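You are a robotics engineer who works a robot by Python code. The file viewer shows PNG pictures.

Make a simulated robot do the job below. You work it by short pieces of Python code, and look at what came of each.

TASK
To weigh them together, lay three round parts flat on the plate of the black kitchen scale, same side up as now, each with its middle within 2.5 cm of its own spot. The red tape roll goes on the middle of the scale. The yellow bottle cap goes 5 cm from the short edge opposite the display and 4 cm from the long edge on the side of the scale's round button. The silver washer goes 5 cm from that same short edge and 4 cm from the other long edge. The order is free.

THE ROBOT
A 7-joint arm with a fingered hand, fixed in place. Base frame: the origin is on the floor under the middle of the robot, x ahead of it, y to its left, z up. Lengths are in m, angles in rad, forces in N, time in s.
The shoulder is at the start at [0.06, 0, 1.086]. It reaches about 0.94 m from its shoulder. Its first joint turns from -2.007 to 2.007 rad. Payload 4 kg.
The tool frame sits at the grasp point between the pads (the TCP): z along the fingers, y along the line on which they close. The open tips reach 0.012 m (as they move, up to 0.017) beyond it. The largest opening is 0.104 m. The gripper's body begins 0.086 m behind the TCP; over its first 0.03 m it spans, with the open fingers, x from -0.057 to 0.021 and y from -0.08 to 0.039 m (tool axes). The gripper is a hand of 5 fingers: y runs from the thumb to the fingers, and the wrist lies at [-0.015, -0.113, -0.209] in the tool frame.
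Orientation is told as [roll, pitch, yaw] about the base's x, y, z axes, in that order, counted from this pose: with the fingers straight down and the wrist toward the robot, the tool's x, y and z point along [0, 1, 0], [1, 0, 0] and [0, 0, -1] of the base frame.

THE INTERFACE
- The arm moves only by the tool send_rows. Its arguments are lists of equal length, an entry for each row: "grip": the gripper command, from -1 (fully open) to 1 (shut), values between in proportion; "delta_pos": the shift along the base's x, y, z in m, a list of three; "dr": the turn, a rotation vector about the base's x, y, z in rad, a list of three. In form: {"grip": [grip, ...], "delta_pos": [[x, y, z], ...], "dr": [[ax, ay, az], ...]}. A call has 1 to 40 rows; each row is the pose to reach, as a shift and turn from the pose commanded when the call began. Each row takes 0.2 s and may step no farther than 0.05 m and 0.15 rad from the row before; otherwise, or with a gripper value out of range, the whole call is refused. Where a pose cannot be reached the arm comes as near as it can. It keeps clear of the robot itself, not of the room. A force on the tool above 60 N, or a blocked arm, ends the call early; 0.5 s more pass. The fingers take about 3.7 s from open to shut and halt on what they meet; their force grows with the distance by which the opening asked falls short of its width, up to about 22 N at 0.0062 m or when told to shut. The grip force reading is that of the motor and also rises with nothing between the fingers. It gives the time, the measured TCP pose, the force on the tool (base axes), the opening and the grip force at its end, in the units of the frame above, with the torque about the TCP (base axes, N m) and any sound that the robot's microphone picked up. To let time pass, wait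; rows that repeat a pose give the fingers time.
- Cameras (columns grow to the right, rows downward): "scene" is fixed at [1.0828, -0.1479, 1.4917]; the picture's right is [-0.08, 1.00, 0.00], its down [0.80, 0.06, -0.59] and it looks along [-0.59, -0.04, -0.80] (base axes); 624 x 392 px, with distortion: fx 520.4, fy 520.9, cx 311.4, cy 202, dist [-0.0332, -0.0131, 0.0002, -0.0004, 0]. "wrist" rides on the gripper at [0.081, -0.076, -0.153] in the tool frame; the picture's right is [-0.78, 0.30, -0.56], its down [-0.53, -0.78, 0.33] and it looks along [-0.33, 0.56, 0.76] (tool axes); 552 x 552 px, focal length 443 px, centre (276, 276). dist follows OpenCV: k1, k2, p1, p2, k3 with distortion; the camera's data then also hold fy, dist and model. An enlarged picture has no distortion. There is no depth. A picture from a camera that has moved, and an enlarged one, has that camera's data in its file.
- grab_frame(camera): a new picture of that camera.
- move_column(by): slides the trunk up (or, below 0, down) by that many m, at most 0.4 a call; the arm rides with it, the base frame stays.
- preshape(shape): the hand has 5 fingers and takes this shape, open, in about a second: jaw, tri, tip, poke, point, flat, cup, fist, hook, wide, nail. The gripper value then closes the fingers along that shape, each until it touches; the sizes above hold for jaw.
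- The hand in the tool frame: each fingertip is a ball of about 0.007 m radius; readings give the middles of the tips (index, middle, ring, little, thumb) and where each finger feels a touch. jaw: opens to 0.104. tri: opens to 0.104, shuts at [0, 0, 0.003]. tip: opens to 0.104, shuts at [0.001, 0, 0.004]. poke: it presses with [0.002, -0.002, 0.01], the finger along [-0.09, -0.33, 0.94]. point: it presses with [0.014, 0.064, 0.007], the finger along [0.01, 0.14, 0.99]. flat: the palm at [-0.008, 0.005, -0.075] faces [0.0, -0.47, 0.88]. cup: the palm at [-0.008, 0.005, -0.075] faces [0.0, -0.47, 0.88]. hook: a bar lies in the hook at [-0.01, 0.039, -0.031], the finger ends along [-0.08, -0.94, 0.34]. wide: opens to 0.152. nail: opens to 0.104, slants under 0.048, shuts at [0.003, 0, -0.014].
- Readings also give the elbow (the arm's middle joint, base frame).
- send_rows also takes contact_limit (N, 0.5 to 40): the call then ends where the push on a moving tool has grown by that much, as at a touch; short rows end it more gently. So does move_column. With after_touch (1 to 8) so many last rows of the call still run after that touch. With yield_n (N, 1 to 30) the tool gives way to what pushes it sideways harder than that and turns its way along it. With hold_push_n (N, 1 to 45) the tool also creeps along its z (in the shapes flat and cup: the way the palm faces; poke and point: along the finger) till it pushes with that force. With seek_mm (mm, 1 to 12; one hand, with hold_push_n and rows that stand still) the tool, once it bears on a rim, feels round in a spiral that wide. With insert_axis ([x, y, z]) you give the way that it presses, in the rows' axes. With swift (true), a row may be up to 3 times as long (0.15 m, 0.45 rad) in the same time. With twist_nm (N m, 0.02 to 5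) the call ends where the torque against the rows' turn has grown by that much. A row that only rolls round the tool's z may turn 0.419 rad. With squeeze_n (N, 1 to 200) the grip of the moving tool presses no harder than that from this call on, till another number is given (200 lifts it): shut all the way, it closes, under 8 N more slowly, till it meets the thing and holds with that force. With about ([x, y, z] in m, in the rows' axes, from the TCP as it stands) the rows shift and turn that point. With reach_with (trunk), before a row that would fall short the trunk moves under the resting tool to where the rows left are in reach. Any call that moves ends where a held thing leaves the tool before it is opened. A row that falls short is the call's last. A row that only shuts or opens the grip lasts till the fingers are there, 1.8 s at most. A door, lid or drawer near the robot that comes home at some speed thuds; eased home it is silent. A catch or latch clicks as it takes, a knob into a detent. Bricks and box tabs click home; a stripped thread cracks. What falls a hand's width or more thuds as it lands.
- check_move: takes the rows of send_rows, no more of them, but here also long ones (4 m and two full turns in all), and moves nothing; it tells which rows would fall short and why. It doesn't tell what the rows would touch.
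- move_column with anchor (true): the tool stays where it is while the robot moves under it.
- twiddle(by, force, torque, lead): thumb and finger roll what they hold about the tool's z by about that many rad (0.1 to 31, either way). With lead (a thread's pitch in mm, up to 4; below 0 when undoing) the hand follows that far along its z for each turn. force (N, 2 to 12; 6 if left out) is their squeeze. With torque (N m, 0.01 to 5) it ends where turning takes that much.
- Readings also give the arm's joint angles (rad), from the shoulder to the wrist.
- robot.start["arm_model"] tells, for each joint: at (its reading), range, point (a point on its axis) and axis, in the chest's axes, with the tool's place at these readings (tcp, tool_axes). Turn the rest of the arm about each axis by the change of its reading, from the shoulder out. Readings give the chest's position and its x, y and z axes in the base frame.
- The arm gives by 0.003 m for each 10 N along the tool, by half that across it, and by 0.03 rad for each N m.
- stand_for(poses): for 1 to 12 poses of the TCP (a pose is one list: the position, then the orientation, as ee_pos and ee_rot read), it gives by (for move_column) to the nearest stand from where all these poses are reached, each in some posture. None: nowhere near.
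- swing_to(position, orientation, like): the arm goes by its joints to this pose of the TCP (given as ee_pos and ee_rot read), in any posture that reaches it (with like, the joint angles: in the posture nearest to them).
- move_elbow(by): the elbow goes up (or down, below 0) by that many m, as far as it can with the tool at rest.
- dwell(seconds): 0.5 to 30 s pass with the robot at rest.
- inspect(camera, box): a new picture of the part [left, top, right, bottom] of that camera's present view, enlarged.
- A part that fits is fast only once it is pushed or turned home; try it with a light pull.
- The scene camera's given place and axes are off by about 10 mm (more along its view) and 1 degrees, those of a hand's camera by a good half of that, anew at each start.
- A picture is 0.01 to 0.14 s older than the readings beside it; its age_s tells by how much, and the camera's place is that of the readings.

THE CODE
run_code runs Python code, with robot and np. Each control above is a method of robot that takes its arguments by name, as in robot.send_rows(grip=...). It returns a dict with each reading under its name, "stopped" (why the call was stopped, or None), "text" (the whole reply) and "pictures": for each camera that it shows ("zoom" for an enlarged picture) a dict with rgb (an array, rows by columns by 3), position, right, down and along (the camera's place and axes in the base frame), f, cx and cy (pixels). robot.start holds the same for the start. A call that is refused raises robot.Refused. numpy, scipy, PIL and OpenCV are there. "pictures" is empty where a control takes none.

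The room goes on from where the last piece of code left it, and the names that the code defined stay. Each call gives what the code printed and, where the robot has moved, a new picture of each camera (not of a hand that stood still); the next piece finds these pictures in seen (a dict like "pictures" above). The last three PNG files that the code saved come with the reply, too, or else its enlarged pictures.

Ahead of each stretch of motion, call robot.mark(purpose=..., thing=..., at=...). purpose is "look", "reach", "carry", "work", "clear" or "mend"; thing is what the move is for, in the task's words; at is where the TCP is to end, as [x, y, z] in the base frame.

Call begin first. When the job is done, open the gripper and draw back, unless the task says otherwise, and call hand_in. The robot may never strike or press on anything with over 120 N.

Request:
begin()

```text
The code runs in /workdir/runs/start0.
clock: 0.0
ee_pos: [0.2601, -0.2663, 0.9361]
ee_rot: [-0.001, 0.001, 0.0]
force: [0.4, 0.2, 0.4]
wrist_torque: [0.02, -0.01, -0.02]
gripper_width: 0.1037
gripper_force: 0.1
shape: jaw
fingertips: [[0.0061, 0.0581, 0.0026], [-0.011, 0.059, 0.0044], [-0.028, 0.0596, -0.0004], [-0.0435, 0.0576, -0.0195], [-0.0002, -0.0589, 0.0016]]
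joint angles: [0.873, 0.264, -0.436, 2.255, -2.005, -0.822, 0.969]
elbow: [0.1176, -0.0722, 1.4242]
trunk travel left (down, up): [-0.666, 0.324]
chest position: [0.001, -0.0005, 1.0857]
chest axes: [[1.0, -0.0004, -0.0004], [0.0004, 1.0, 0.0002], [0.0004, -0.0002, 1.0]]
at 0 s; pictures: scene, wrist
```

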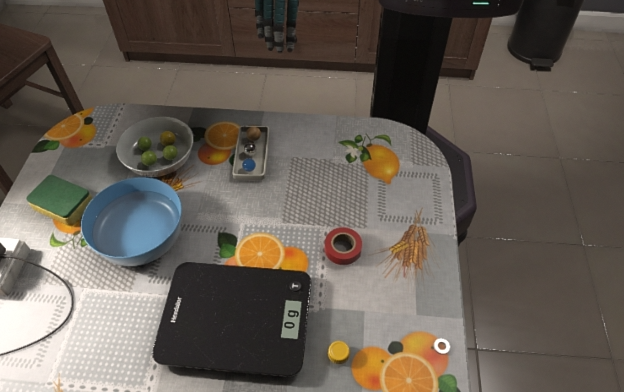

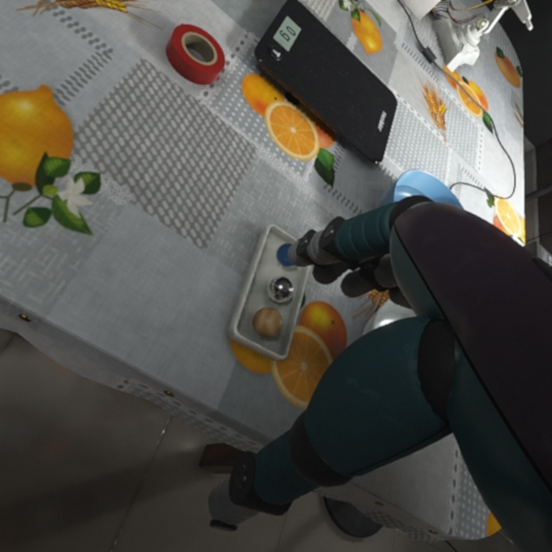

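```python
from PIL import Image
import cv2
print({k:v for k,v in robot.start.items() if k not in ('pictures','text')})
for k,p in robot.start['pictures'].items():
    print(k,{a:b for a,b in p.items() if a!='rgb'})
S0=robot.start['pictures']['scene']; W0=robot.start['pictures']['wrist']
r=robot.inspect(camera='scene',box=[140,240,330,392]); Z1=r['pictures']['zoom']; print({a:b for a,b in Z1.items() if a!='rgb'},Z1['rgb'].shape)
r=robot.inspect(camera='scene',box=[310,310,470,392]); Z2=r['pictures']['zoom']; print({a:b for a,b in Z2.items() if a!='rgb'},Z2['rgb'].shape)
r=robot.inspect(camera='scene',box=[300,210,390,280]); Z3=r['pictures']['zoom']; print({a:b for a,b in Z3.items() if a!='rgb'},Z3['rgb'].shape)
```

```text
{'stopped': None, 'clock': 0.0, 'ee_pos': [0.2601, -0.2663, 0.9361], 'ee_rot': [-0.001, 0.001, 0.0], 'force': [0.4, 0.2, 0.4], 'wrist_torque': [0.02, -0.01, -0.02], 'gripper_width': 0.1037, 'gripper_force': 0.1, 'shape': 'jaw', 'fingertips': [[0.0061, 0.0581, 0.0026], [-0.011, 0.059, 0.0044], [-0.028, 0.0596, -0.0004], [-0.0435, 0.0576, -0.0195], [-0.0002, -0.0589, 0.0016]], 'joint angles': [0.873, 0.264, -0.436, 2.255, -2.005, -0.822, 0.969], 'elbow': [0.1176, -0.0722, 1.4242], 'trunk travel left (down, up)': [-0.666, 0.324], 'chest position': [0.001, -0.0005, 1.0857], 'chest axes': [[1.0, -0.0004, -0.0004], [0.0004, 1.0, 0.0002], [0.0004, -0.0002, 1.0]], 'arm_model': {'at': [0.87232, 0.26424, -0.43686, 2.25531, -2.00591, -0.82153, 0.96848], 'range': [[-1.95477, 1.95477], [-0.31416, 2.70526], [-2.56563, 2.56563], [0.03491, 2.6529], [-2.86234, 2.86234], [-2.00713, 2.00713], [-3.00197, 3.00197]], 'point': [[0.0596, 0.0002, -0.0999], [0.0595, 0.0002, 0.0001], [0.0771, -0.0208, 0.1015], [0.1182, -0.0697, 0.338], [0.127, -0.1373, 0.2492], [0.1457, -0.2809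, 0.0603], [0.1879, -0.281, 0.0044]], 'axis': [[0.0004, -0.0002, -1.0], [0.7659, 0.643, 0.0002], [0.1675, -0.1998, 0.9654], [0.9566, 0.2697, -0.1101], [0.0788, -0.6035, -0.7935], [-0.6576, 0.5667, -0.4964], [0.6023, -0.0004, -0.7983]], 'slides': [False, False, False, False, False, False, False], 'tcp': [0.2593, -0.266, -0.1488], 'tool_axes': [[0.0004, 1.0, -0.0001], [1.0, -0.0004, 0.0006], [0.0006, -0.0001, -1.0]]}}
scene {'position': array([ 1.0828, -0.1479,  1.4917]), 'right': array([-0.0752,  0.9972,  0.    ]), 'down': array([ 0.8019,  0.0604, -0.5943]), 'along': array([-0.5927, -0.0447, -0.8042]), 'f': 520.4, 'cx': 311.4, 'cy': 202.0, 'fy': 520.9, 'dist': array([-0.0332, -0.0131,  0.0002, -0.0004,  0.    ]), 'model': 'radial', 'age_s': 0.093}
wrist {'position': array([ 0.1838, -0.1847,  1.0889]), 'right': array([ 0.2954, -0.7772,  0.5557]), 'down': array([-0.7781, -0.5332, -0.3322]), 'along': array([ 0.5545, -0.3342, -0.7622]), 'f': 443.2, 'cx': 276.0, 'cy': 276.0, 'age_s': 0.028}
{'position': array([ 1.0828, -0.1479,  1.4917]), 'right': array([-0.0752,  0.9972,  0.    ]), 'down': array([ 0.8019,  0.0604, -0.5943]), 'along': array([-0.5927, -0.0447, -0.8042]), 'f': 1317.6, 'cx': 507.0, 'cy': -96.3, 'age_s': 0.093} (388, 624, 3)
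{'position': array([ 1.0828, -0.1479,  1.4917]), 'right': array([-0.0752,  0.9972,  0.    ]), 'down': array([ 0.8019,  0.0604, -0.5943]), 'along': array([-0.5927, -0.0447, -0.8042]), 'f': 2012.5, 'cx': 5.2, 'cy': -384.9, 'age_s': 0.093} (388, 624, 3)
{'position': array([ 1.0828, -0.1479,  1.4917]), 'right': array([-0.0752,  0.9972,  0.    ]), 'down': array([ 0.8019,  0.0604, -0.5943]), 'along': array([-0.5927, -0.0447, -0.8042]), 'f': 2885.0, 'cx': 125.4, 'cy': -44.2, 'age_s': 0.093} (388, 624, 3)
at 0 s; pictures: 002_zoom.png, 003_zoom.png, 004_zoom.png
```

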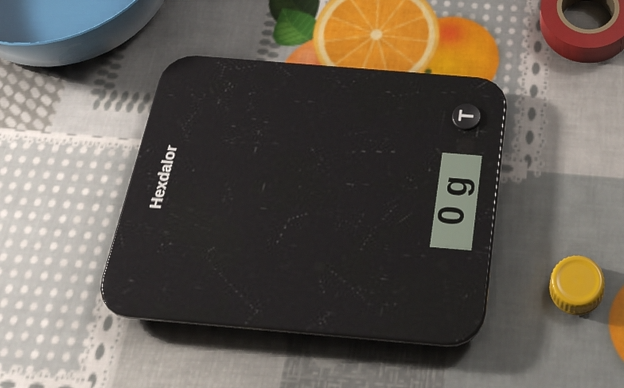

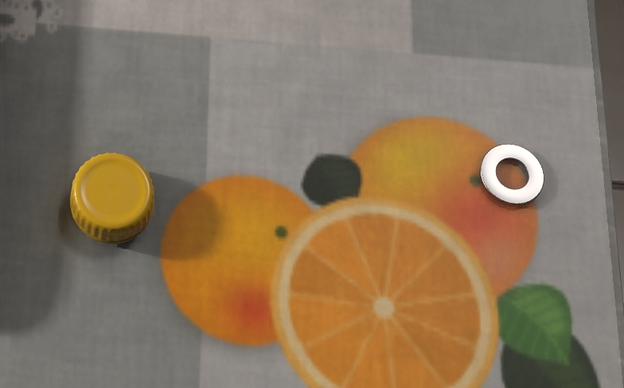

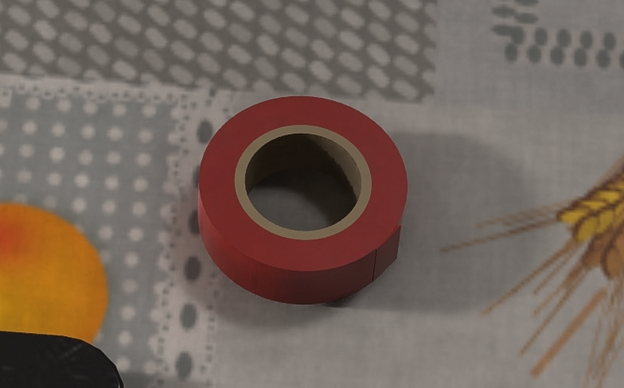

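```python
r=robot.inspect(camera='wrist',box=[150,0,410,200]); WZ1=r['pictures']['zoom']; print({a:b for a,b in WZ1.items() if a!='rgb'},WZ1['rgb'].shape)
r=robot.inspect(camera='wrist',box=[0,0,280,280]); WZ2=r['pictures']['zoom']; print({a:b for a,b in WZ2.items() if a!='rgb'},WZ2['rgb'].shape)
r=robot.inspect(camera='scene',box=[200,110,460,290]); Z4=r['pictures']['zoom']; print({a:b for a,b in Z4.items() if a!='rgb'},Z4['rgb'].shape)
```

```text
{'position': array([ 0.1838, -0.1847,  1.0889]), 'right': array([ 0.2954, -0.7772,  0.5557]), 'down': array([-0.7781, -0.5332, -0.3322]), 'along': array([ 0.5545, -0.3342, -0.7622]), 'f': 940.9, 'cx': 267.5, 'cy': 586.0, 'age_s': 0.028} (552, 552, 3)
{'position': array([ 0.1838, -0.1847,  1.0889]), 'right': array([ 0.2954, -0.7772,  0.5557]), 'down': array([-0.7781, -0.5332, -0.3322]), 'along': array([ 0.5545, -0.3342, -0.7622]), 'f': 873.7, 'cx': 544.1, 'cy': 544.1, 'age_s': 0.028} (552, 552, 3)
{'position': array([ 1.0828, -0.1479,  1.4917]), 'right': array([-0.0752,  0.9972,  0.    ]), 'down': array([ 0.8019,  0.0604, -0.5943]), 'along': array([-0.5927, -0.0447, -0.8042]), 'f': 1119.4, 'cx': 271.5, 'cy': 198.5, 'age_s': 0.093} (388, 624, 3)
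at 0 s; pictures: 005_zoom.png, 006_zoom.png, 007_zoom.png
```

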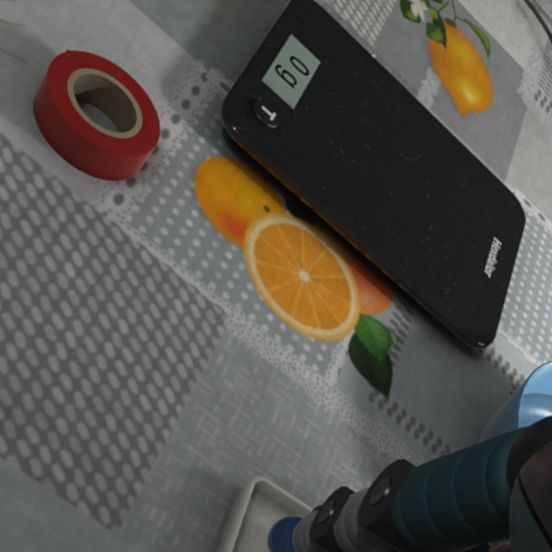

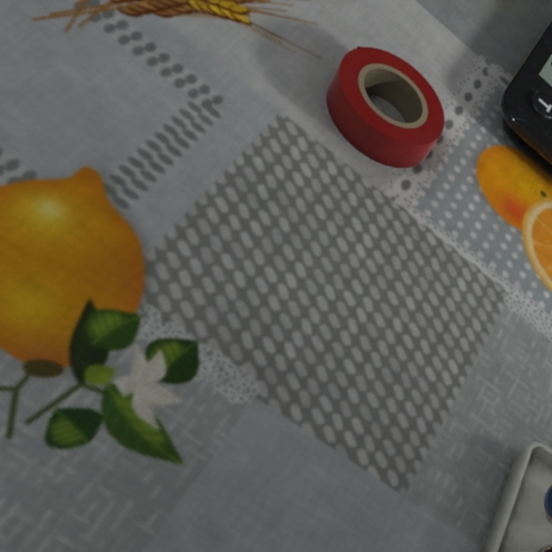

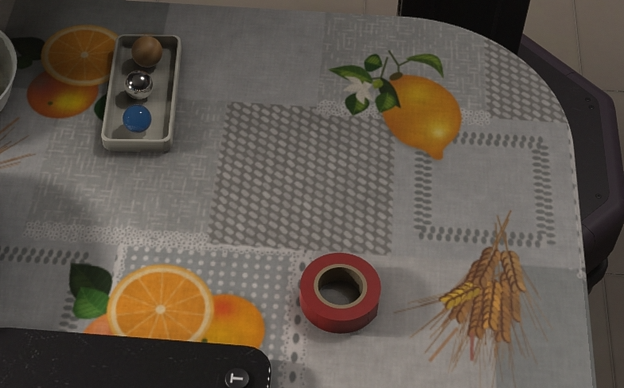

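```python
def ray(P,u,v):
    x=(u-P['cx'])/P['f']; y=(v-P['cy'])/P.get('fy',P['f'])
    if 'dist' in P:
        K=np.array([[P['f'],0,P['cx']],[0,P['fy'],P['cy']],[0,0,1.]])
        x,y=cv2.undistortPoints(np.array([[[u,v]]],float),K,np.array(P['dist'])).ravel()
    d=np.array(P['right'])*x+np.array(P['down'])*y+np.array(P['along'])
    return np.array(P['position'],float),d/np.linalg.norm(d)
def onz(P,u,v,z):
    o,d=ray(P,u,v); return o+d*(z-o[2])/d[2]
def tri(*obs):
    A=np.zeros((3,3));b=np.zeros(3);R=[]
    for P,u,v in obs:
        o,d=ray(P,u,v);M=np.eye(3)-np.outer(d,d);A+=M;b+=M@o;R.append((o,M))
    X=np.linalg.solve(A,b)
    return X,[np.linalg.norm(M@(X-o)) for o,M in R]
def proj(P,X):
    X=np.atleast_2d(X)-np.array(P['position']);z=X@np.array(P['along'])
    x=X@np.array(P['right'])/z;y=X@np.array(P['down'])/z
    if 'dist' in P:
        k1,k2,p1,p2,k3=P['dist'];r2=x*x+y*y;s=1+k1*r2+k2*r2**2
        x,y=x*s+2*p1*x*y+p2*(r2+2*x*x),y*s+p1*(r2+2*y*y)+2*p2*x*y
    return np.c_[P['cx']+P['f']*x,P['cy']+P.get('fy',P['f'])*y]
np.set_printoptions(precision=4,suppress=True)
pairs={'orange c':((Z1,376,34),(WZ1,304,276)),
'T':((Z1,466,116),(WZ1,268,113)),
'disp1':((Z1,442,152),(WZ1,294,109)),
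'disp2':((Z1,482,155),(WZ1,262,79)),
'disp3':((Z1,473,250),(WZ1,291,35)),
'disp4':((Z1,430,247),(WZ1,321,63)),
'tape':((Z3,303,182),(WZ1,104,103)),
'lemon tip':((Z4,439,159),(WZ2,91,168)),
'patch1':((Z4,226,102),(WZ2,405,492)),
'patch2':((Z4,391,256),(WZ2,283,114)),
'bud':((Z4,374,82),(WZ2,98,375)),
}
for k,o in pairs.items(): print(k,*tri(*o))
```

```text
orange c [ 0.639  -0.2788  0.738 ] [np.float64(0.010398093642852848), np.float64(0.010398093642852838)]
T [ 0.7069 -0.2116  0.7592] [np.float64(0.00994695461176027), np.float64(0.009946954611760345)]
disp1 [ 0.7312 -0.2239  0.7575] [np.float64(0.009859536287622312), np.float64(0.009859536287622267)]
disp2 [ 0.7318 -0.1991  0.7577] [np.float64(0.009498209050026435), np.float64(0.009498209050026388)]
disp3 [ 0.7919 -0.1995  0.7574] [np.float64(0.009903119589397425), np.float64(0.009903119589397507)]
disp4 [ 0.7917 -0.2246  0.7574] [np.float64(0.009834505820730338), np.float64(0.00983450582073028)]
tape [ 0.6211 -0.139   0.7556] [np.float64(0.009601288790144397), np.float64(0.009601288790144411)]
lemon tip [ 0.4731 -0.058   0.733 ] [np.float64(0.009298878656247312), np.float64(0.009298878656247378)]
patch1 [ 0.4189 -0.2496  0.7354] [np.float64(0.010855926621141588), np.float64(0.010855926621141734)]
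patch2 [ 0.5773 -0.0997  0.7352] [np.float64(0.010581728843019595), np.float64(0.01058172884301961)]
bud [ 0.3853 -0.1154  0.7319] [np.float64(0.008851761133796014), np.float64(0.008851761133796028)]
at 0 s; pictures: none, as the robot has not moved
```

```python
def ortho(P,z,x0=0.3,x1=0.95,y0=-0.6,y1=0.15,res=0.001):
    xs=np.arange(x0,x1,res);ys=np.arange(y0,y1,res)
    X,Y=np.meshgrid(xs,ys,indexing='ij')
    pts=np.c_[X.ravel(),Y.ravel(),np.full(X.size,z)]
    uv=proj(P,pts)
    dep=(pts-P['position'])@np.array(P['along']); uv[dep<0.02]=-10
    mx=uv[:,0].reshape(X.shape).astype(np.float32);my=uv[:,1].reshape(X.shape).astype(np.float32)
    return cv2.remap(np.ascontiguousarray(P['rgb']).astype(np.uint8),mx,my,cv2.INTER_CUBIC)
# tiles of the scene camera
tiles=[]
for b in ([150,110,330,222],[300,110,480,222],[150,195,330,307],[300,195,480,307],[150,280,330,392],[300,280,480,392],[0,280,180,392],[0,195,180,307]):
    tiles.append(robot.inspect(camera='scene',box=b)['pictures']['zoom'])
wt=[]
for b in ([0,0,200,200],[170,0,370,200],[330,0,530,200],[0,150,200,350],[150,150,350,350]):
    wt.append(robot.inspect(camera='wrist',box=b)['pictures']['zoom'])
def mosaic(L,z,**k):
    out=None
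    for P in L:
        o=ortho(P,z,**k)
        m=cv2.erode((o.sum(2)>0).astype(np.uint8),np.ones((5,5)))>0
        if out is None: out=np.zeros_like(o)
        out[m]=o[m]
    return out
A=mosaic(tiles,0.735);B=mosaic(wt,0.735)
Image.fromarray(np.hstack([A,B])).save('ortho.png')
```

```text
at 0 s; pictures: ortho.png
```

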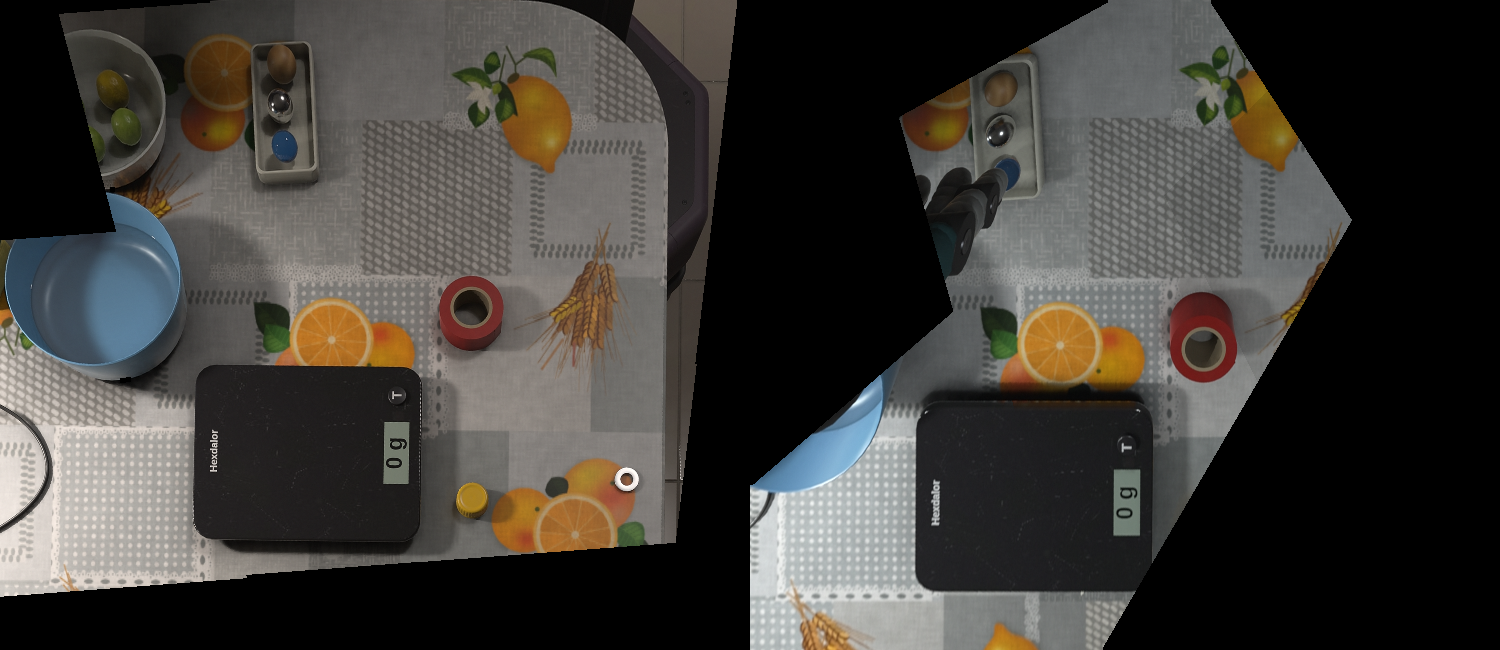

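```python
from scipy.spatial.transform import Rotation as Rot
from scipy.optimize import least_squares
R0=np.array([[0,1,0],[1,0,0],[0,0,-1.]]).T
def Rtool(rpy): return Rot.from_euler('xyz',rpy).as_matrix()@R0
def rpy_of(R): return Rot.from_matrix(R@R0.T).as_euler('xyz')
def prep(I):
    g=cv2.cvtColor(I,cv2.COLOR_RGB2GRAY).astype(np.float32)
    g=np.log(g+10);return cv2.GaussianBlur(g,(0,0),1.0)-cv2.GaussianBlur(g,(0,0),8)
def match(A,B,shift,excl,x0=0.3,y0=-0.6,res=0.001,h=20,s=8,step=20,thr=0.75):
    a=prep(A);b=prep(B);ma=A.sum(2)>0;mb=B.sum(2)>0;out=[]
    for i in range(h,A.shape[0]-h,step):
        for j in range(h,A.shape[1]-h,step):
            x=x0+i*res;y=y0+j*res
            if any(e[0]-h*res<x<e[1]+h*res and e[2]-h*res<y<e[3]+h*res for e in excl): continue
            di,dj=shift(x,y);ii=i+int(round(di/res));jj=j+int(round(dj/res))
            if ii-h-s<0 or jj-h-s<0 or ii+h+s>=B.shape[0] or jj+h+s>=B.shape[1]: continue
            if not ma[i-h:i+h+1,j-h:j+h+1].all() or not mb[ii-h-s:ii+h+s+1,jj-h-s:jj+h+s+1].all(): continue
            t=a[i-h:i+h+1,j-h:j+h+1]
            if t.std()<0.02: continue
            c=cv2.matchTemplate(b[ii-h-s:ii+h+s+1,jj-h-s:jj+h+s+1],t,cv2.TM_CCOEFF_NORMED)
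            p,q=np.unravel_index(c.argmax(),c.shape)
            if c[p,q]<thr or p in(0,2*s) or q in(0,2*s): continue
            H=np.array([[c[p+1,q]+c[p-1,q]-2*c[p,q],(c[p+1,q+1]+c[p-1,q-1]-c[p+1,q-1]-c[p-1,q+1])/4],[0,c[p,q+1]+c[p,q-1]-2*c[p,q]]]);H[1,0]=H[0,1]
            if np.linalg.eigvalsh(-H).min()<0.025: continue
            d=-np.linalg.solve(H,[(c[p+1,q]-c[p-1,q])/2,(c[p,q+1]-c[p,q-1])/2])
            out.append((x,y,x0+(ii+p-s+d[0])*res,y0+(jj+q-s+d[1])*res,c[p,q]))
    return np.array(out)
excl=[(0.66,0.86,-0.41,-0.17),(0.57,0.685,-0.165,-0.09),(0.33,0.50,-0.355,-0.275),(0.3,0.69,-0.62,-0.41),(0.45,0.58,-0.45,-0.3)]
M0=match(A,B,lambda x,y:((x-0.47)*0.035,-0.022),excl,s=5)
print(len(M0)); print(np.c_[M0[:,:2],(M0[:,2:4]-M0[:,:2])*1000,M0[:,4]][::4])
```

```text
139
[[  0.34    -0.16    -5.7816 -22.7259   0.9558]
 [  0.38    -0.14    -4.7363 -22.1432   0.9907]
 [  0.4     -0.12    -3.7328 -21.3121   0.9836]
 [  0.42    -0.2     -2.1304 -22.7291   0.9676]
 [  0.42    -0.12    -3.0097 -21.3349   0.9841]
 [  0.44    -0.2     -1.7548 -22.6327   0.9488]
 [  0.44    -0.12    -2.4295 -21.256    0.9603]
 [  0.46    -0.22    -0.9005 -22.8162   0.9616]
 [  0.46    -0.14    -1.3107 -21.2302   0.9322]
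 [  0.46    -0.06    -1.2767 -20.094    0.882 ]
 [  0.48    -0.18    -0.3515 -21.7363   0.9253]
 [  0.48    -0.1     -0.8146 -20.4352   0.9436]
 [  0.5     -0.22     0.6116 -22.2464   0.9521]
 [  0.5     -0.14     0.0059 -20.8547   0.9568]
 [  0.5     -0.06    -0.5592 -19.6675   0.9435]
 [  0.52    -0.24     1.2082 -22.3065   0.9589]
 [  0.52    -0.16     0.8127 -20.9636   0.9531]
 [  0.52    -0.08     0.0829 -19.7942   0.9669]
 [  0.54    -0.26     2.0463 -22.5003   0.9483]
 [  0.54    -0.18     1.5917 -21.0654   0.9503]
 [  0.54    -0.1      1.0047 -19.9013   0.978 ]
 [  0.56    -0.28     3.1281 -22.6896   0.9749]
 [  0.56    -0.2      2.42   -21.2144   0.9421]
 [  0.58    -0.24     3.2044 -21.5989   0.9623]
 [  0.6     -0.34     4.9262 -23.4377   0.9881]
 [  0.6     -0.26     4.0599 -21.8926   0.9856]
 [  0.62    -0.34     5.0985 -23.2839   0.9898]
 [  0.62    -0.26     4.4886 -21.443    0.9699]
 [  0.64    -0.36     6.7835 -22.4587   0.7616]
 [  0.72    -0.14     6.0393 -19.6019   0.7891]
 [  0.78    -0.48    11.8254 -23.5928   0.7942]
 [  0.8     -0.5     12.6338 -23.8021   0.9346]
 [  0.82    -0.54    13.1446 -24.5557   0.9079]
 [  0.82    -0.46    12.7011 -22.5308   0.9276]
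 [  0.84    -0.48    13.4332 -22.6198   0.931 ]]
at 0 s; pictures: none, as the robot has not moved
```

```python
def camR(P): 
    R=np.c_[P['right'],P['down'],P['along']];u,_,vt=np.linalg.svd(R);return u@vt
def corr(P,e):
    R=camR(P);Q=dict(P);Q['position']=np.array(P['position'])+R@e[:3]
    R2=R@Rot.from_rotvec(e[3:6]).as_matrix();Q['right'],Q['down'],Q['along']=R2.T;return Q
def camrays(P,pts):
    d=(pts-P['position'])@camR(P);return d/d[:,2:3]
def hit(P,r,z):
    d=r@camR(P).T;return P['position']+d*((z-P['position'][2])/d[:,2])[:,None]
OBS=[]  # (kindA,PA,raysA,kindB,PB,raysB)
def addobs(ka,PA,PAc,kb,PB,PBc,M,z):
    n=len(M);OBS.append((ka,PA,camrays(PAc,np.c_[M[:,:2],np.full(n,z)]),kb,PB,camrays(PBc,np.c_[M[:,2:4],np.full(n,z)])))
addobs('s',S0,S0,'w',W0,W0,M0,0.735)
EXTRA=[]
def resid(p):
    e={'s':p[:6],'w':p[6:12]};z=p[12];out=[]
    for ka,PA,ra,kb,PB,rb in OBS:
        d=(hit(corr(PA,e[ka]),ra,z)-hit(corr(PB,e[kb]),rb,z))[:,:2].ravel()/0.0007
        out.append(np.sign(d)*np.sqrt(2*(np.sqrt(1+d*d)-1)))
    out.append(p[:6]/np.array([.006,.006,.012,.01,.01,.01]));out.append(p[6:12]/np.array([.0035,.0035,.006,.006,.006,.006]))
    for f in EXTRA: out.append(np.atleast_1d(f(p)))
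    return np.concatenate(out)
def solve():
    global ES,EW,ZT,COV,PP
    s=least_squares(resid,np.r_[np.zeros(12),0.735],x_scale=0.01);PP=s.x
    ES,EW,ZT=s.x[:6],s.x[6:12],s.x[12];COV=np.linalg.inv(s.jac.T@s.jac)
    print('ES',ES,'EW',EW,'ZT',ZT,'\nsd',np.sqrt(np.diag(COV)),'rms',np.sqrt(np.mean(s.fun**2)))
solve()
for k,o in pairs.items(): 
    X,e=tri((corr(o[0][0],ES),)+o[0][1:],(corr(o[1][0],EW),)+o[1][1:]);print(k,X,np.array(e))
ZC=robot.inspect(camera='scene',box=[310,333,370,371])['pictures']['zoom']
ZW=robot.inspect(camera='scene',box=[412,327,472,365])['pictures']['zoom']
```

```text
ES [-0.006   0.0018  0.0075  0.0193 -0.0099 -0.0058] EW [-0.0012 -0.0012 -0.0044  0.0004 -0.0041  0.    ] ZT 0.7466935500598947 
sd [0.0044 0.0051 0.0095 0.0019 0.003  0.0038 0.0033 0.0034 0.0049 0.0027
 0.0016 0.0037 0.0051] rms 0.2782436690325094
orange c [ 0.6296 -0.2826  0.7468] [0.0001 0.0001]
T [ 0.6958 -0.2158  0.7673] [0.0003 0.0003]
disp1 [ 0.7202 -0.2278  0.7654] [0.0003 0.0003]
disp2 [ 0.7203 -0.2033  0.7657] [0. 0.]
disp3 [ 0.78   -0.2034  0.7649] [0.0007 0.0007]
disp4 [ 0.7803 -0.2281  0.7649] [0.0006 0.0006]
tape [ 0.609  -0.1448  0.7652] [0.0002 0.0002]
lemon tip [ 0.4609 -0.067   0.747 ] [0.0002 0.0002]
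patch1 [ 0.4108 -0.2549  0.7473] [0.0007 0.0007]
patch2 [ 0.5646 -0.1067  0.7463] [0.0008 0.0008]
bud [ 0.3755 -0.1237  0.7477] [0.0015 0.0015]
at 0 s; pictures: 021_zoom.png, 022_zoom.png
```

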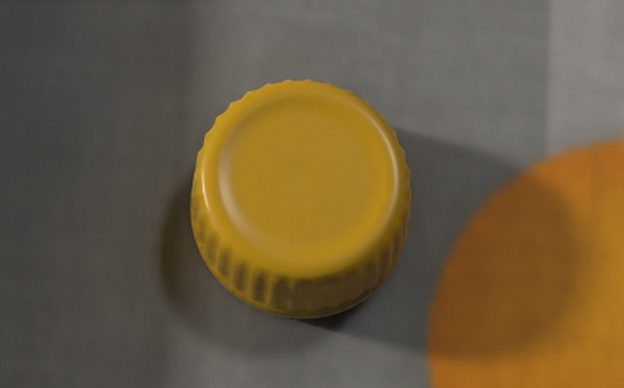

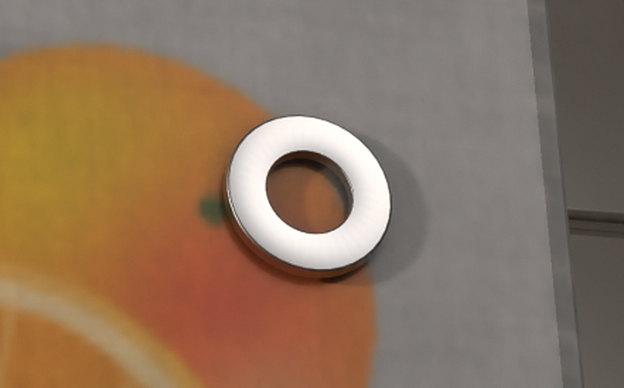

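```python
def circ(P,pts,z):
    X=np.array([onz(P,u,v,z) for u,v in pts])[:,:2]
    s=np.linalg.lstsq(np.c_[2*X,np.ones(len(X))],(X**2).sum(1),rcond=None)[0]
    return s[:2],2*np.sqrt(s[2]+s[:2]@s[:2])
def measure():
    global WASH,CAP,TAPE
    WASH,d=circ(corr(ZW,ES),[(227,188),(391,198),(303,115),(316,270)],ZT+0.003);print('washer',WASH,d)
    print(' hole',circ(corr(ZW,ES),[(266,190),(353,195),(307,151),(313,234)],ZT+0.003))
    for h in (0.013,0.016): print('cap top',h,circ(corr(ZC,ES),[(195,175),(408,178),(300,80)],ZT+h))
    CAP,d=circ(corr(ZC,ES),[(192,215),(405,235),(300,319)],ZT+0.001);print('cap bottom',CAP,d)
    TAPE,d=circ(corr(Z3,ES),[(199,182),(407,184),(303,96),(303,271)],ZT+0.019);print('tape',TAPE,d)
    print('tape bottom front',onz(corr(Z3,ES),300,304,ZT))
measure()
O=ortho(corr(Z1,ES),ZT+0.0187,x0=0.64,x1=0.86,y0=-0.44,y1=-0.16,res=0.00025)
Image.fromarray(np.clip(O.astype(float)*1.6,0,255).astype(np.uint8)).save('scale.png')
```

```text
washer [0.7676 0.0087] 0.023663337755785545
 hole (array([0.7676, 0.0087]), np.float64(0.012618964728006053))
cap top 0.013 (array([ 0.7914, -0.1421]), np.float64(0.030307616067873255))
cap top 0.016 (array([ 0.7926, -0.1421]), np.float64(0.030182192697345653))
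cap bottom [ 0.7914 -0.142 ] 0.030837188044336796
tape [ 0.6092 -0.145 ] 0.06168073984309619
tape bottom front [ 0.6398 -0.1436  0.7467]
at 0 s; pictures: scale.png
```

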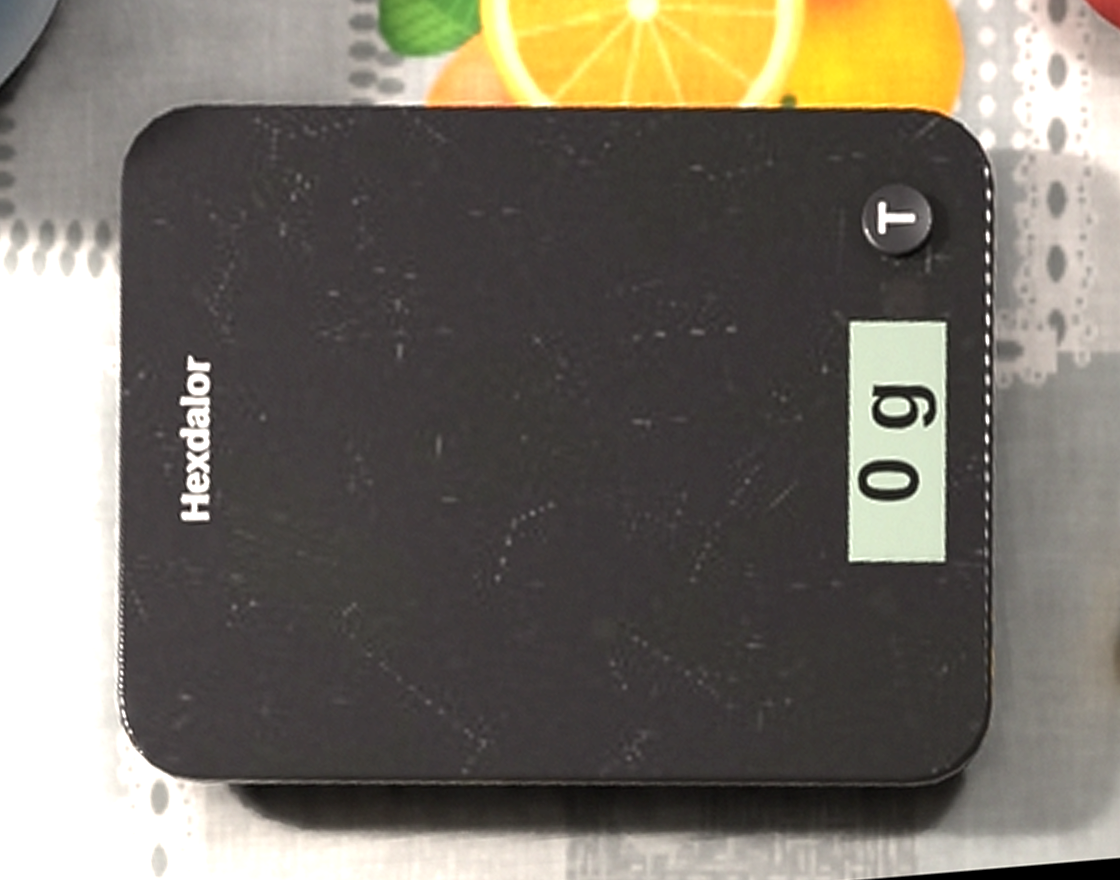

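```python
poses={'wash':[0.7676,0.0087,0.74,0,0,-0.05],'washspot':[0.795,-0.36,0.76,0,0,-0.55],'washspot tilt':[0.795,-0.36,0.76,0,-0.08,-0.55],
'cap':[0.7914,-0.142,0.755,0,0,-0.3],'capspot':[0.7065,-0.36,0.775,0,0,-0.5],'tape':[0.609,-0.145,0.758,0,0,-0.3],'tapespot':[0.751,-0.30,0.778,0,0,-0.3]}
for k,p in poses.items():
    r=robot.stand_for(poses=[p]);print(k,r['text'])
print(robot.stand_for(poses=[p for k,p in poses.items() if k!='washspot'])['text'])
print(robot.check_move(grip=[0.3],delta_pos=[[0.7676-0.2601,0.0087+0.2663,-0.02]],dr=[[0,0,-0.05]])['text'])
```

```text
wash by: -0.1
washspot by: None
washspot tilt by: None
cap by: -0.1
capspot by: -0.1
tape by: 0.0
tapespot by: -0.1
by: None
every row is in reach
fingertips at the last pose, as now bent (base frame): [[0.825, 0.012, 0.914], [0.826, -0.005, 0.913], [0.825, -0.022, 0.917], [0.822, -0.037, 0.936], [0.708, 0.012, 0.915]]
at 0 s; pictures: scene, wrist
```

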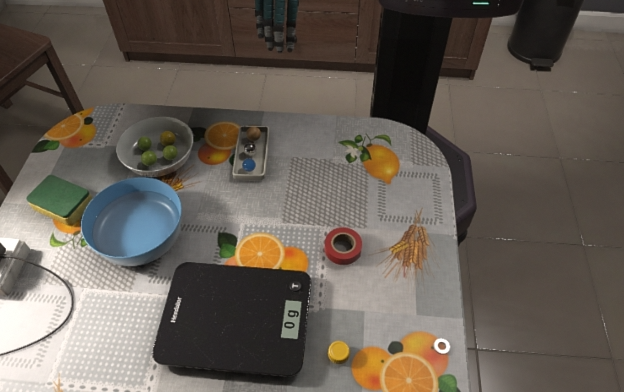

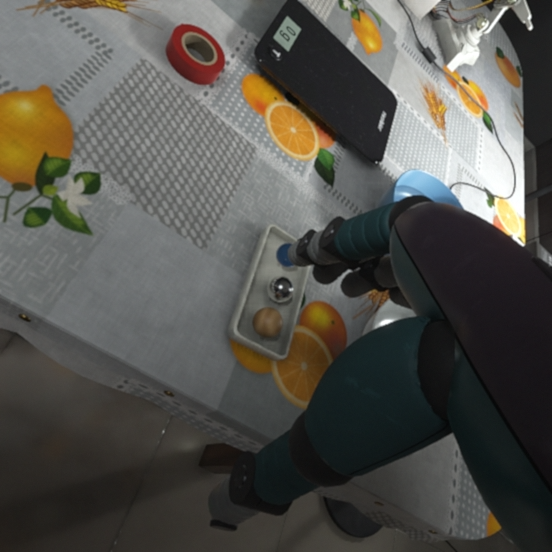

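```python
WR=np.array([-0.015,-0.113,-0.209])
def wristdist(p,zs=0.986):
    w=np.array(p[:3])+Rtool(p[3:])@WR;return np.linalg.norm(w-[0.0605,0,zs]),w
for xy in ([0.795,-0.36],[0.79,-0.357],[0.785,-0.355]):
  for pit in (0,-0.05,-0.08,-0.12,-0.16,-0.2,-0.25,-0.3):
    p=xy+[0.775,0,pit,-0.57]
    print(xy,pit,wristdist(p),robot.stand_for(poses=[p])['text'])
print(wristdist(poses['cap']),wristdist(poses['wash']))
```

```text
[0.795, -0.36] 0 (np.float64(0.7040117106120414), array([ 0.6918, -0.3117,  0.984 ])) by: None
[0.795, -0.36] -0.05 (np.float64(0.6938143586858417), array([ 0.6831, -0.3061,  0.9781])) by: None
[0.795, -0.36] -0.08 (np.float64(0.6878713127439071), array([ 0.678 , -0.3028,  0.9743])) by: None
[0.795, -0.36] -0.12 (np.float64(0.6801703041069292), array([ 0.6714, -0.2986,  0.969 ])) by: None
[0.795, -0.36] -0.16 (np.float64(0.6727436713953135), array([ 0.665 , -0.2945,  0.9633])) by: None
[0.795, -0.36] -0.2 (np.float64(0.6656126736665633), array([ 0.6587, -0.2905,  0.9574])) by: None
[0.795, -0.36] -0.25 (np.float64(0.6571469256550715), array([ 0.6512, -0.2856,  0.9495])) by: -0.1
[0.795, -0.36] -0.3 (np.float64(0.6492171227065444), array([ 0.644 , -0.281 ,  0.9413])) by: -0.1
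[0.79, -0.357] 0 (np.float64(0.6982004590584376), array([ 0.6868, -0.3087,  0.984 ])) by: None
[0.79, -0.357] -0.05 (np.float64(0.6880042683885907), array([ 0.6781, -0.3031,  0.9781])) by: None
[0.79, -0.357] -0.08 (np.float64(0.682062179200705), array([ 0.673 , -0.2998,  0.9743])) by: None
[0.79, -0.357] -0.12 (np.float64(0.674362820590404), array([ 0.6664, -0.2956,  0.969 ])) by: None
[0.79, -0.357] -0.16 (np.float64(0.6669383462653286), array([ 0.66  , -0.2915,  0.9633])) by: None
[0.79, -0.357] -0.2 (np.float64(0.6598101086485686), array([ 0.6537, -0.2875,  0.9574])) by: -0.1
[0.79, -0.357] -0.25 (np.float64(0.6513488069824854), array([ 0.6462, -0.2826,  0.9495])) by: -0.1
[0.79, -0.357] -0.3 (np.float64(0.6434247435807781), array([ 0.639 , -0.278 ,  0.9413])) by: -0.1
[0.785, -0.355] 0 (np.float64(0.6928315621896672), array([ 0.6818, -0.3067,  0.984 ])) by: None
[0.785, -0.355] -0.05 (np.float64(0.6826350132483843), array([ 0.6731, -0.3011,  0.9781])) by: None
[0.785, -0.355] -0.08 (np.float64(0.6766929539181664), array([ 0.668 , -0.2978,  0.9743])) by: None
[0.785, -0.355] -0.12 (np.float64(0.6689939904030753), array([ 0.6614, -0.2936,  0.969 ])) by: None
[0.785, -0.355] -0.16 (np.float64(0.661570396209183), array([ 0.655 , -0.2895,  0.9633])) by: -0.1
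[0.785, -0.355] -0.2 (np.float64(0.6544436153881523), array([ 0.6487, -0.2855,  0.9574])) by: -0.1
[0.785, -0.355] -0.25 (np.float64(0.6459850929984313), array([ 0.6412, -0.2806,  0.9495])) by: -0.1
[0.785, -0.355] -0.3 (np.float64(0.6380650568137026), array([ 0.634 , -0.276 ,  0.9413])) by: -0.1
(np.float64(0.6309969159847023), array([ 0.679 , -0.1229,  0.964 ])) (np.float64(0.5946440962833184), array([ 0.654 , -0.0006,  0.949 ]))
at 0 s; pictures: scene, wrist
```

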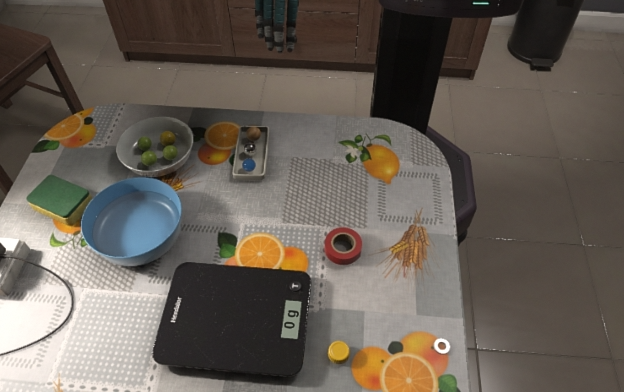

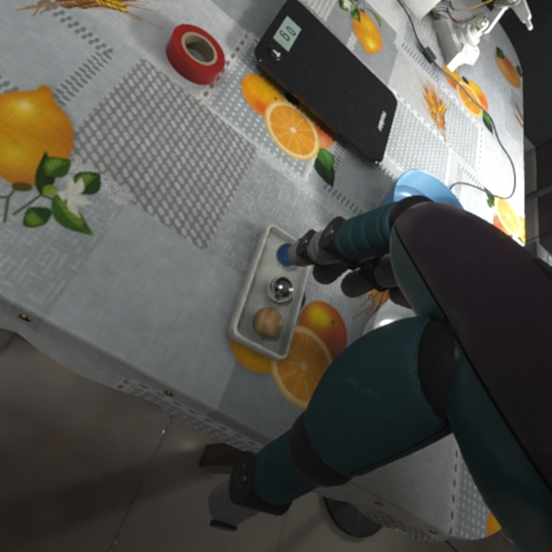

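```python
p0=np.array(robot.start['ee_pos'])
for xy in ([0.795,-0.36],[0.788,-0.357]):
  for pit in (0,-0.05,-0.08,-0.12,-0.16,-0.2):
    p=xy+[0.875,0,pit,-0.57]
    dr=Rot.from_euler('xyz',p[3:]).as_rotvec()
    t=robot.check_move(grip=[0.3],delta_pos=[list(np.array(p[:3])-p0)],dr=[list(dr)])['text']
    print(xy,pit,round(wristdist(p,1.086)[0],4),t.split('fingertips')[0])
```

```text
[0.795, -0.36] 0 0.704 would fall short: row 1 (row 1: joint 7 at its end (1 is at the shoulder); short by 0.021 m and 0.017 rad; no clear posture reaches the last pose from here; it does with the tool turned by [0.105, -0.506, 0.0] rad about the base axes; with reach_with the robot looks for a place from which the rows are in reach)

[0.795, -0.36] -0.05 0.6938 would fall short: row 1 (row 1: joint 7 at its end (1 is at the shoulder); short by 0.01 m and 0.017 rad; another posture of the arm reaches the last pose; with reach_with the robot looks for a place from which the rows are in reach)

[0.795, -0.36] -0.08 0.6879 would fall short: row 1 (row 1: joint 7 at its end (1 is at the shoulder); short by 0.005 m and 0.0 rad; another posture of the arm reaches the last pose; with reach_with the robot looks for a place from which the rows are in reach)

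[0.795, -0.36] -0.12 0.6802 every row is in reach

[0.795, -0.36] -0.16 0.6727 every row is in reach

[0.795, -0.36] -0.2 0.6656 every row is in reach

[0.788, -0.357] 0 0.6964 would fall short: row 1 (row 1: joint 7 at its end (1 is at the shoulder); short by 0.011 m and 0.017 rad; another posture of the arm reaches the last pose; with reach_with the robot looks for a place from which the rows are in reach)

[0.788, -0.357] -0.05 0.6862 every row is in reach

[0.788, -0.357] -0.08 0.6803 every row is in reach

[0.788, -0.357] -0.12 0.6726 every row is in reach

[0.788, -0.357] -0.16 0.6651 every row is in reach

[0.788, -0.357] -0.2 0.658 every row is in reach
at 0 s; pictures: scene, wrist
```

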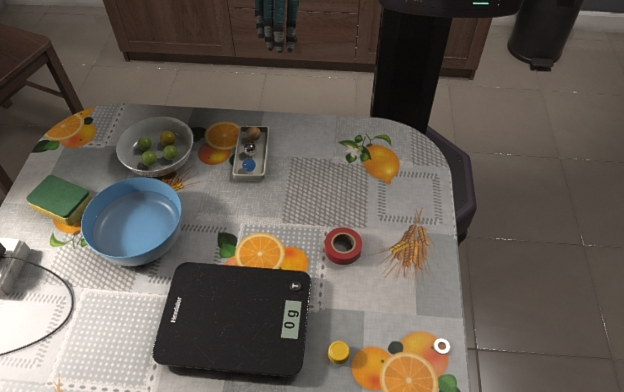

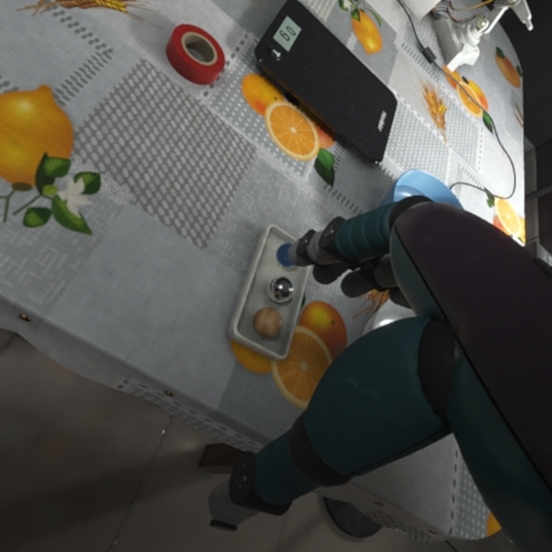

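```python
from scipy.interpolate import PchipInterpolator
ST={'p':np.array(robot.start['ee_pos']),'r':np.array(robot.start['ee_rot']),'g':-1.0,'last':robot.start}
def show(r):
    print({k:r[k] for k in r if k not in('pictures','text','chest axes','trunk travel left (down, up)')})
def upd(r,cmd=None):
    ST['last']=r
    if cmd is None or r['stopped']:
        ST['p']=np.array(r['ee_pos']);ST['r']=np.array(r['ee_rot'])
    else: ST['p'],ST['r']=np.array(cmd[0],float),np.array(cmd[1],float)
    show(r);return r
def gw(w): return 1-2*w/0.104
def rows(p1,r1,g1=None,via=(),vmax=0.04,nmin=3,gfrac=(0,1)):
    p0=ST['p'];C=[p0]+[np.array(v,float) for v in via]+[np.array(p1,float)]
    t=np.linspace(0,1,400)[:,None];Q=[np.tile(c,(400,1)) for c in C]
    while len(Q)>1: Q=[a*(1-t)+b*t for a,b in zip(Q[:-1],Q[1:])]
    Q=Q[0];L=np.r_[0,np.cumsum(np.linalg.norm(np.diff(Q,axis=0),axis=1))]+np.arange(400)*1e-12
    rv=(Rot.from_euler('xyz',r1)*Rot.from_euler('xyz',ST['r']).inv()).as_rotvec()
    n=int(min(40,max(nmin,np.ceil(1.5*L[-1]/vmax),np.ceil(1.5*np.linalg.norm(rv)/0.12))))
    u=np.arange(1,n+1)/n;s=3*u**2-2*u**3
    P=np.c_[[np.interp(s*L[-1],L,Q[:,k]) for k in range(3)]].T-p0
    g1=ST['g'] if g1 is None else g1
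    g=ST['g']+(g1-ST['g'])*np.clip((u-gfrac[0])/(gfrac[1]-gfrac[0]),0,1)
    return dict(grip=[float(x) for x in g],delta_pos=P.tolist(),dr=(s[:,None]*rv).tolist())
def go(p1,r1,g1=None,via=(),vmax=0.04,nmin=3,gfrac=(0,1),check=True,**kw):
    R=rows(p1,r1,g1,via,vmax,nmin,gfrac)
    if check:
        t=robot.check_move(**R)['text']
        if 'every row is in reach' not in t: print('NOT MOVED',t);return None
    r=robot.send_rows(**R,**kw);ST['g']=R['grip'][-1]
    return upd(r,(p1,r1))
tgt=[0.7676,0.006,0.915]
robot.mark(purpose='reach',thing='silver washer',at=tgt)
r=robot.preshape(shape='nail');show(r)
r1=go(tgt,[0,0,-0.05],gw(0.036),vmax=0.046,gfrac=(0,0.85))
```

```text
{'stopped': None, 'clock': 0.9, 'ee_pos': [0.2602, -0.2662, 0.9362], 'ee_rot': [-0.001, 0.001, 0.0], 'force': [0.0, 0.2, -0.5], 'wrist_torque': [0.01, -0.03, -0.05], 'gripper_width': 0.1032, 'gripper_force': 0.1, 'shape': 'nail', 'fingertips': [[0.0011, 0.058, 0.0025], [-0.0089, -0.0033, -0.0429], [-0.0245, -0.0066, -0.0517], [-0.0381, -0.0084, -0.0562], [-0.0002, -0.0589, 0.0016]], 'joint angles': [0.873, 0.264, -0.436, 2.255, -2.005, -0.822, 0.969], 'elbow': [0.1176, -0.0722, 1.4242], 'chest position': [0.0009, -0.0005, 1.0857]}
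{'stopped': None, 'clock': 6.2, 'ee_pos': [0.7676, 0.0065, 0.9157], 'ee_rot': [0.001, -0.001, -0.046], 'force': [0.2, -0.6, -0.1], 'wrist_torque': [0.0, 0.03, 0.02], 'gripper_width': 0.036, 'gripper_force': 0.0, 'shape': 'nail', 'fingertips': [[0.0017, 0.0245, -0.0139], [-0.0093, -0.004, -0.0473], [-0.0256, -0.0068, -0.0563], [-0.0373, -0.0085, -0.0626], [0.0012, -0.0258, -0.0145]], 'joint angles': [-0.312, 1.028, -0.632, 1.124, -2.25, -0.548, 2.669], 'elbow': [0.3421, 0.0891, 1.2661], "joints allow a turn about the tool's z of": [0.175, -1.222], 'chest position': [0.0021, 0.0015, 1.0844]}
at 6 s; pictures: scene, wrist
```

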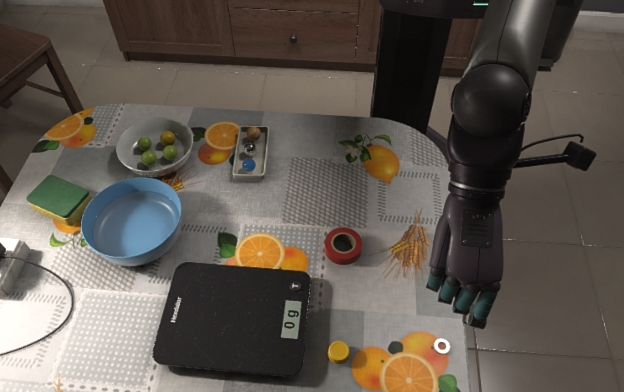

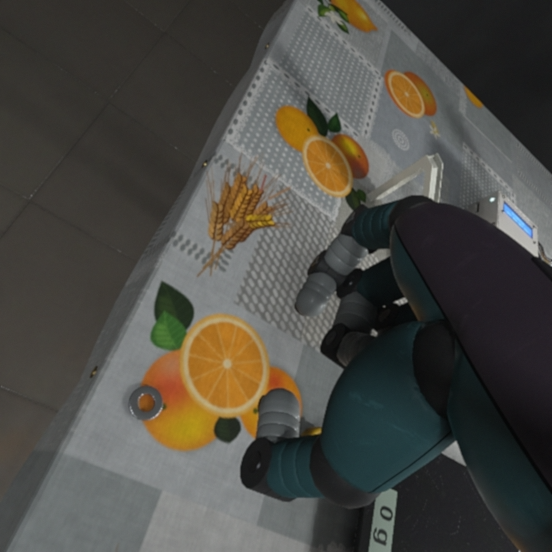

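```python
W1=robot.grab_frame(camera='wrist')['pictures']['wrist']
W1z=robot.inspect(camera='wrist',box=[40,250,342,552])['pictures']['zoom']
W1w=robot.inspect(camera='wrist',box=[100,357,192,449])['pictures']['zoom']
A=mosaic([corr(t,ES) for t in tiles],ZT);B=ortho(corr(W1z,EW),ZT)
Image.fromarray(np.hstack([A[300:,350:],B[300:,350:]])).resize((1600,700)).save('ortho.png')
Image.fromarray(W1w['rgb']).save('w.png')
```

```text
at 6 s; pictures: ortho.png, w.png
```

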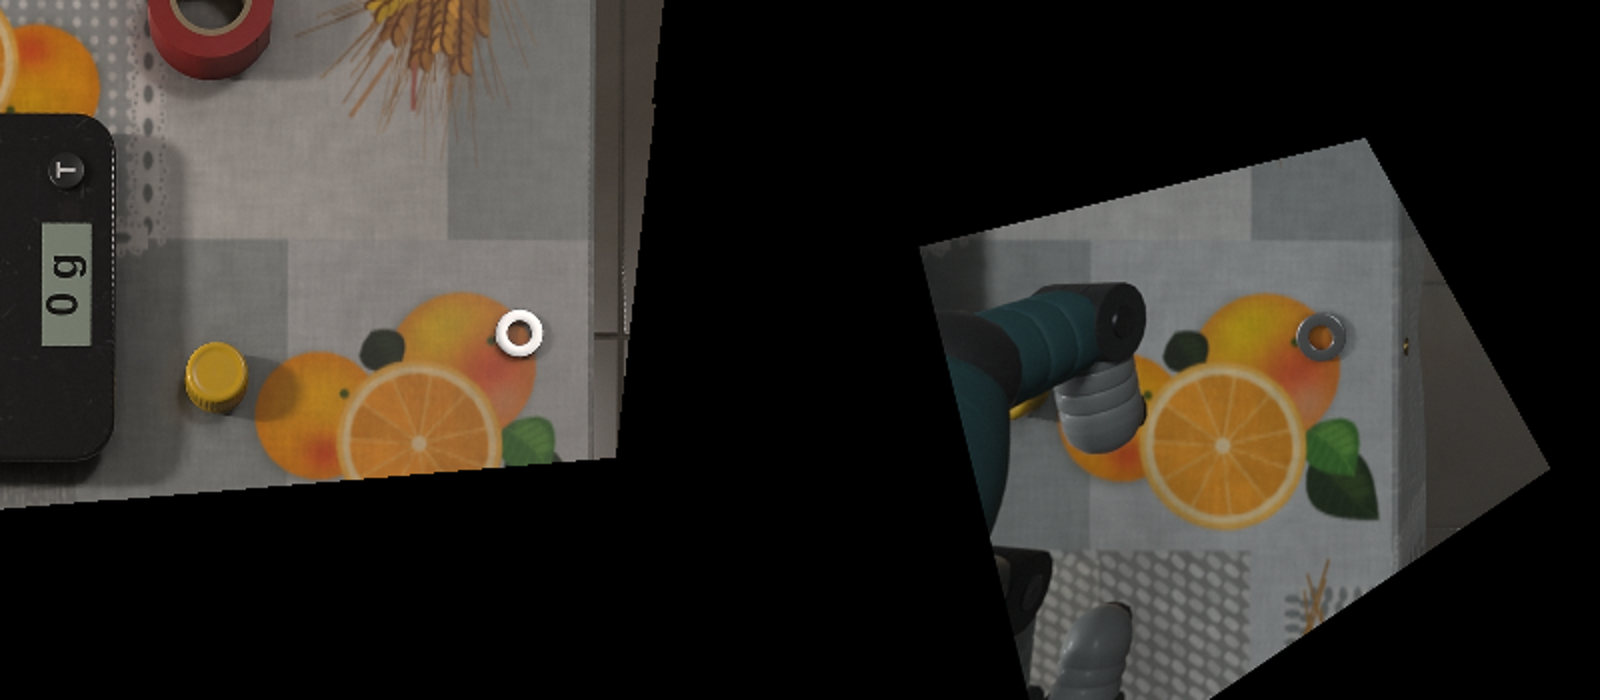

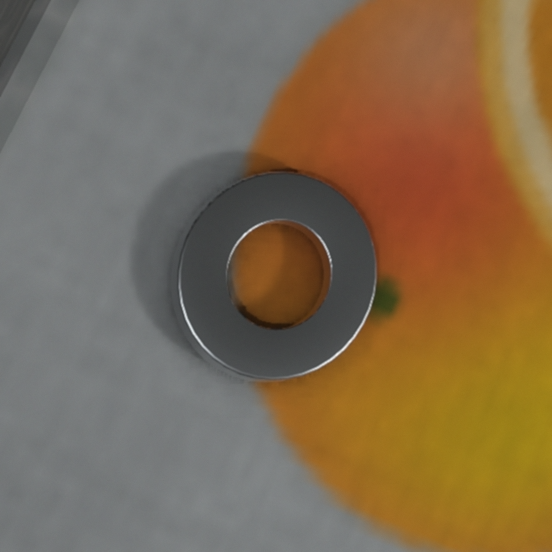

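```python
M1=match(A,B,lambda x,y:(0.001,0.002),[(0.735,0.9,-0.3,-0.08),(0.758,0.778,0,0.02),(0,1,0.045,0.3)],h=12,s=4,step=10)
print(len(M1),np.median(M1[:,2:4]-M1[:,:2],axis=0))
addobs('s',S0,corr(S0,ES),'w',W1z,corr(W1z,EW),M1,ZT);solve();measure()
robot.mark(purpose='reach',thing='silver washer',at=[0.7676,0.006,0.805])
r2=upd(robot.move_column(by=-0.11))
```

```text
44 [0.0007 0.0019]
ES [-0.0048  0.0026  0.005   0.0189 -0.011  -0.008 ] EW [-0.0009 -0.0008 -0.0043  0.0018 -0.0047 -0.0017] ZT 0.7458263603631773 
sd [0.0036 0.0041 0.0036 0.0018 0.002  0.0007 0.0032 0.0033 0.0044 0.0017
 0.0008 0.0008 0.0042] rms 0.3482278607213087
washer [0.7685 0.0102] 0.023738668086510133
 hole (array([0.7685, 0.0102]), np.float64(0.012659133976841383))
cap top 0.013 (array([ 0.7928, -0.141 ]), np.float64(0.030403963994414467))
cap top 0.016 (array([ 0.794 , -0.1411]), np.float64(0.030278554444029014))
cap bottom [ 0.7927 -0.1409] 0.03093339552495368
tape [ 0.61   -0.1444] 0.06186294739140048
tape bottom front [ 0.6408 -0.1428  0.7458]
{'stopped': None, 'clock': 8.2, 'ee_pos': [0.7684, 0.0068, 0.8057], 'ee_rot': [0.003, -0.002, -0.046], 'force': [0.0, 0.7, -0.1], 'wrist_torque': [0.0, 0.01, 0.01], 'gripper_width': 0.036, 'gripper_force': 0.0, 'shape': 'nail', 'fingertips': [[0.0017, 0.0245, -0.0139], [-0.0093, -0.004, -0.0473], [-0.0256, -0.0068, -0.0563], [-0.0373, -0.0085, -0.0626], [0.0012, -0.0258, -0.0145]], 'joint angles': [-0.311, 1.028, -0.628, 1.121, -2.255, -0.548, 2.672], 'elbow': [0.344, 0.0938, 1.1578], 'chest position': [0.002, 0.0003, 0.9763]}
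at 8 s; pictures: scene, wrist
```

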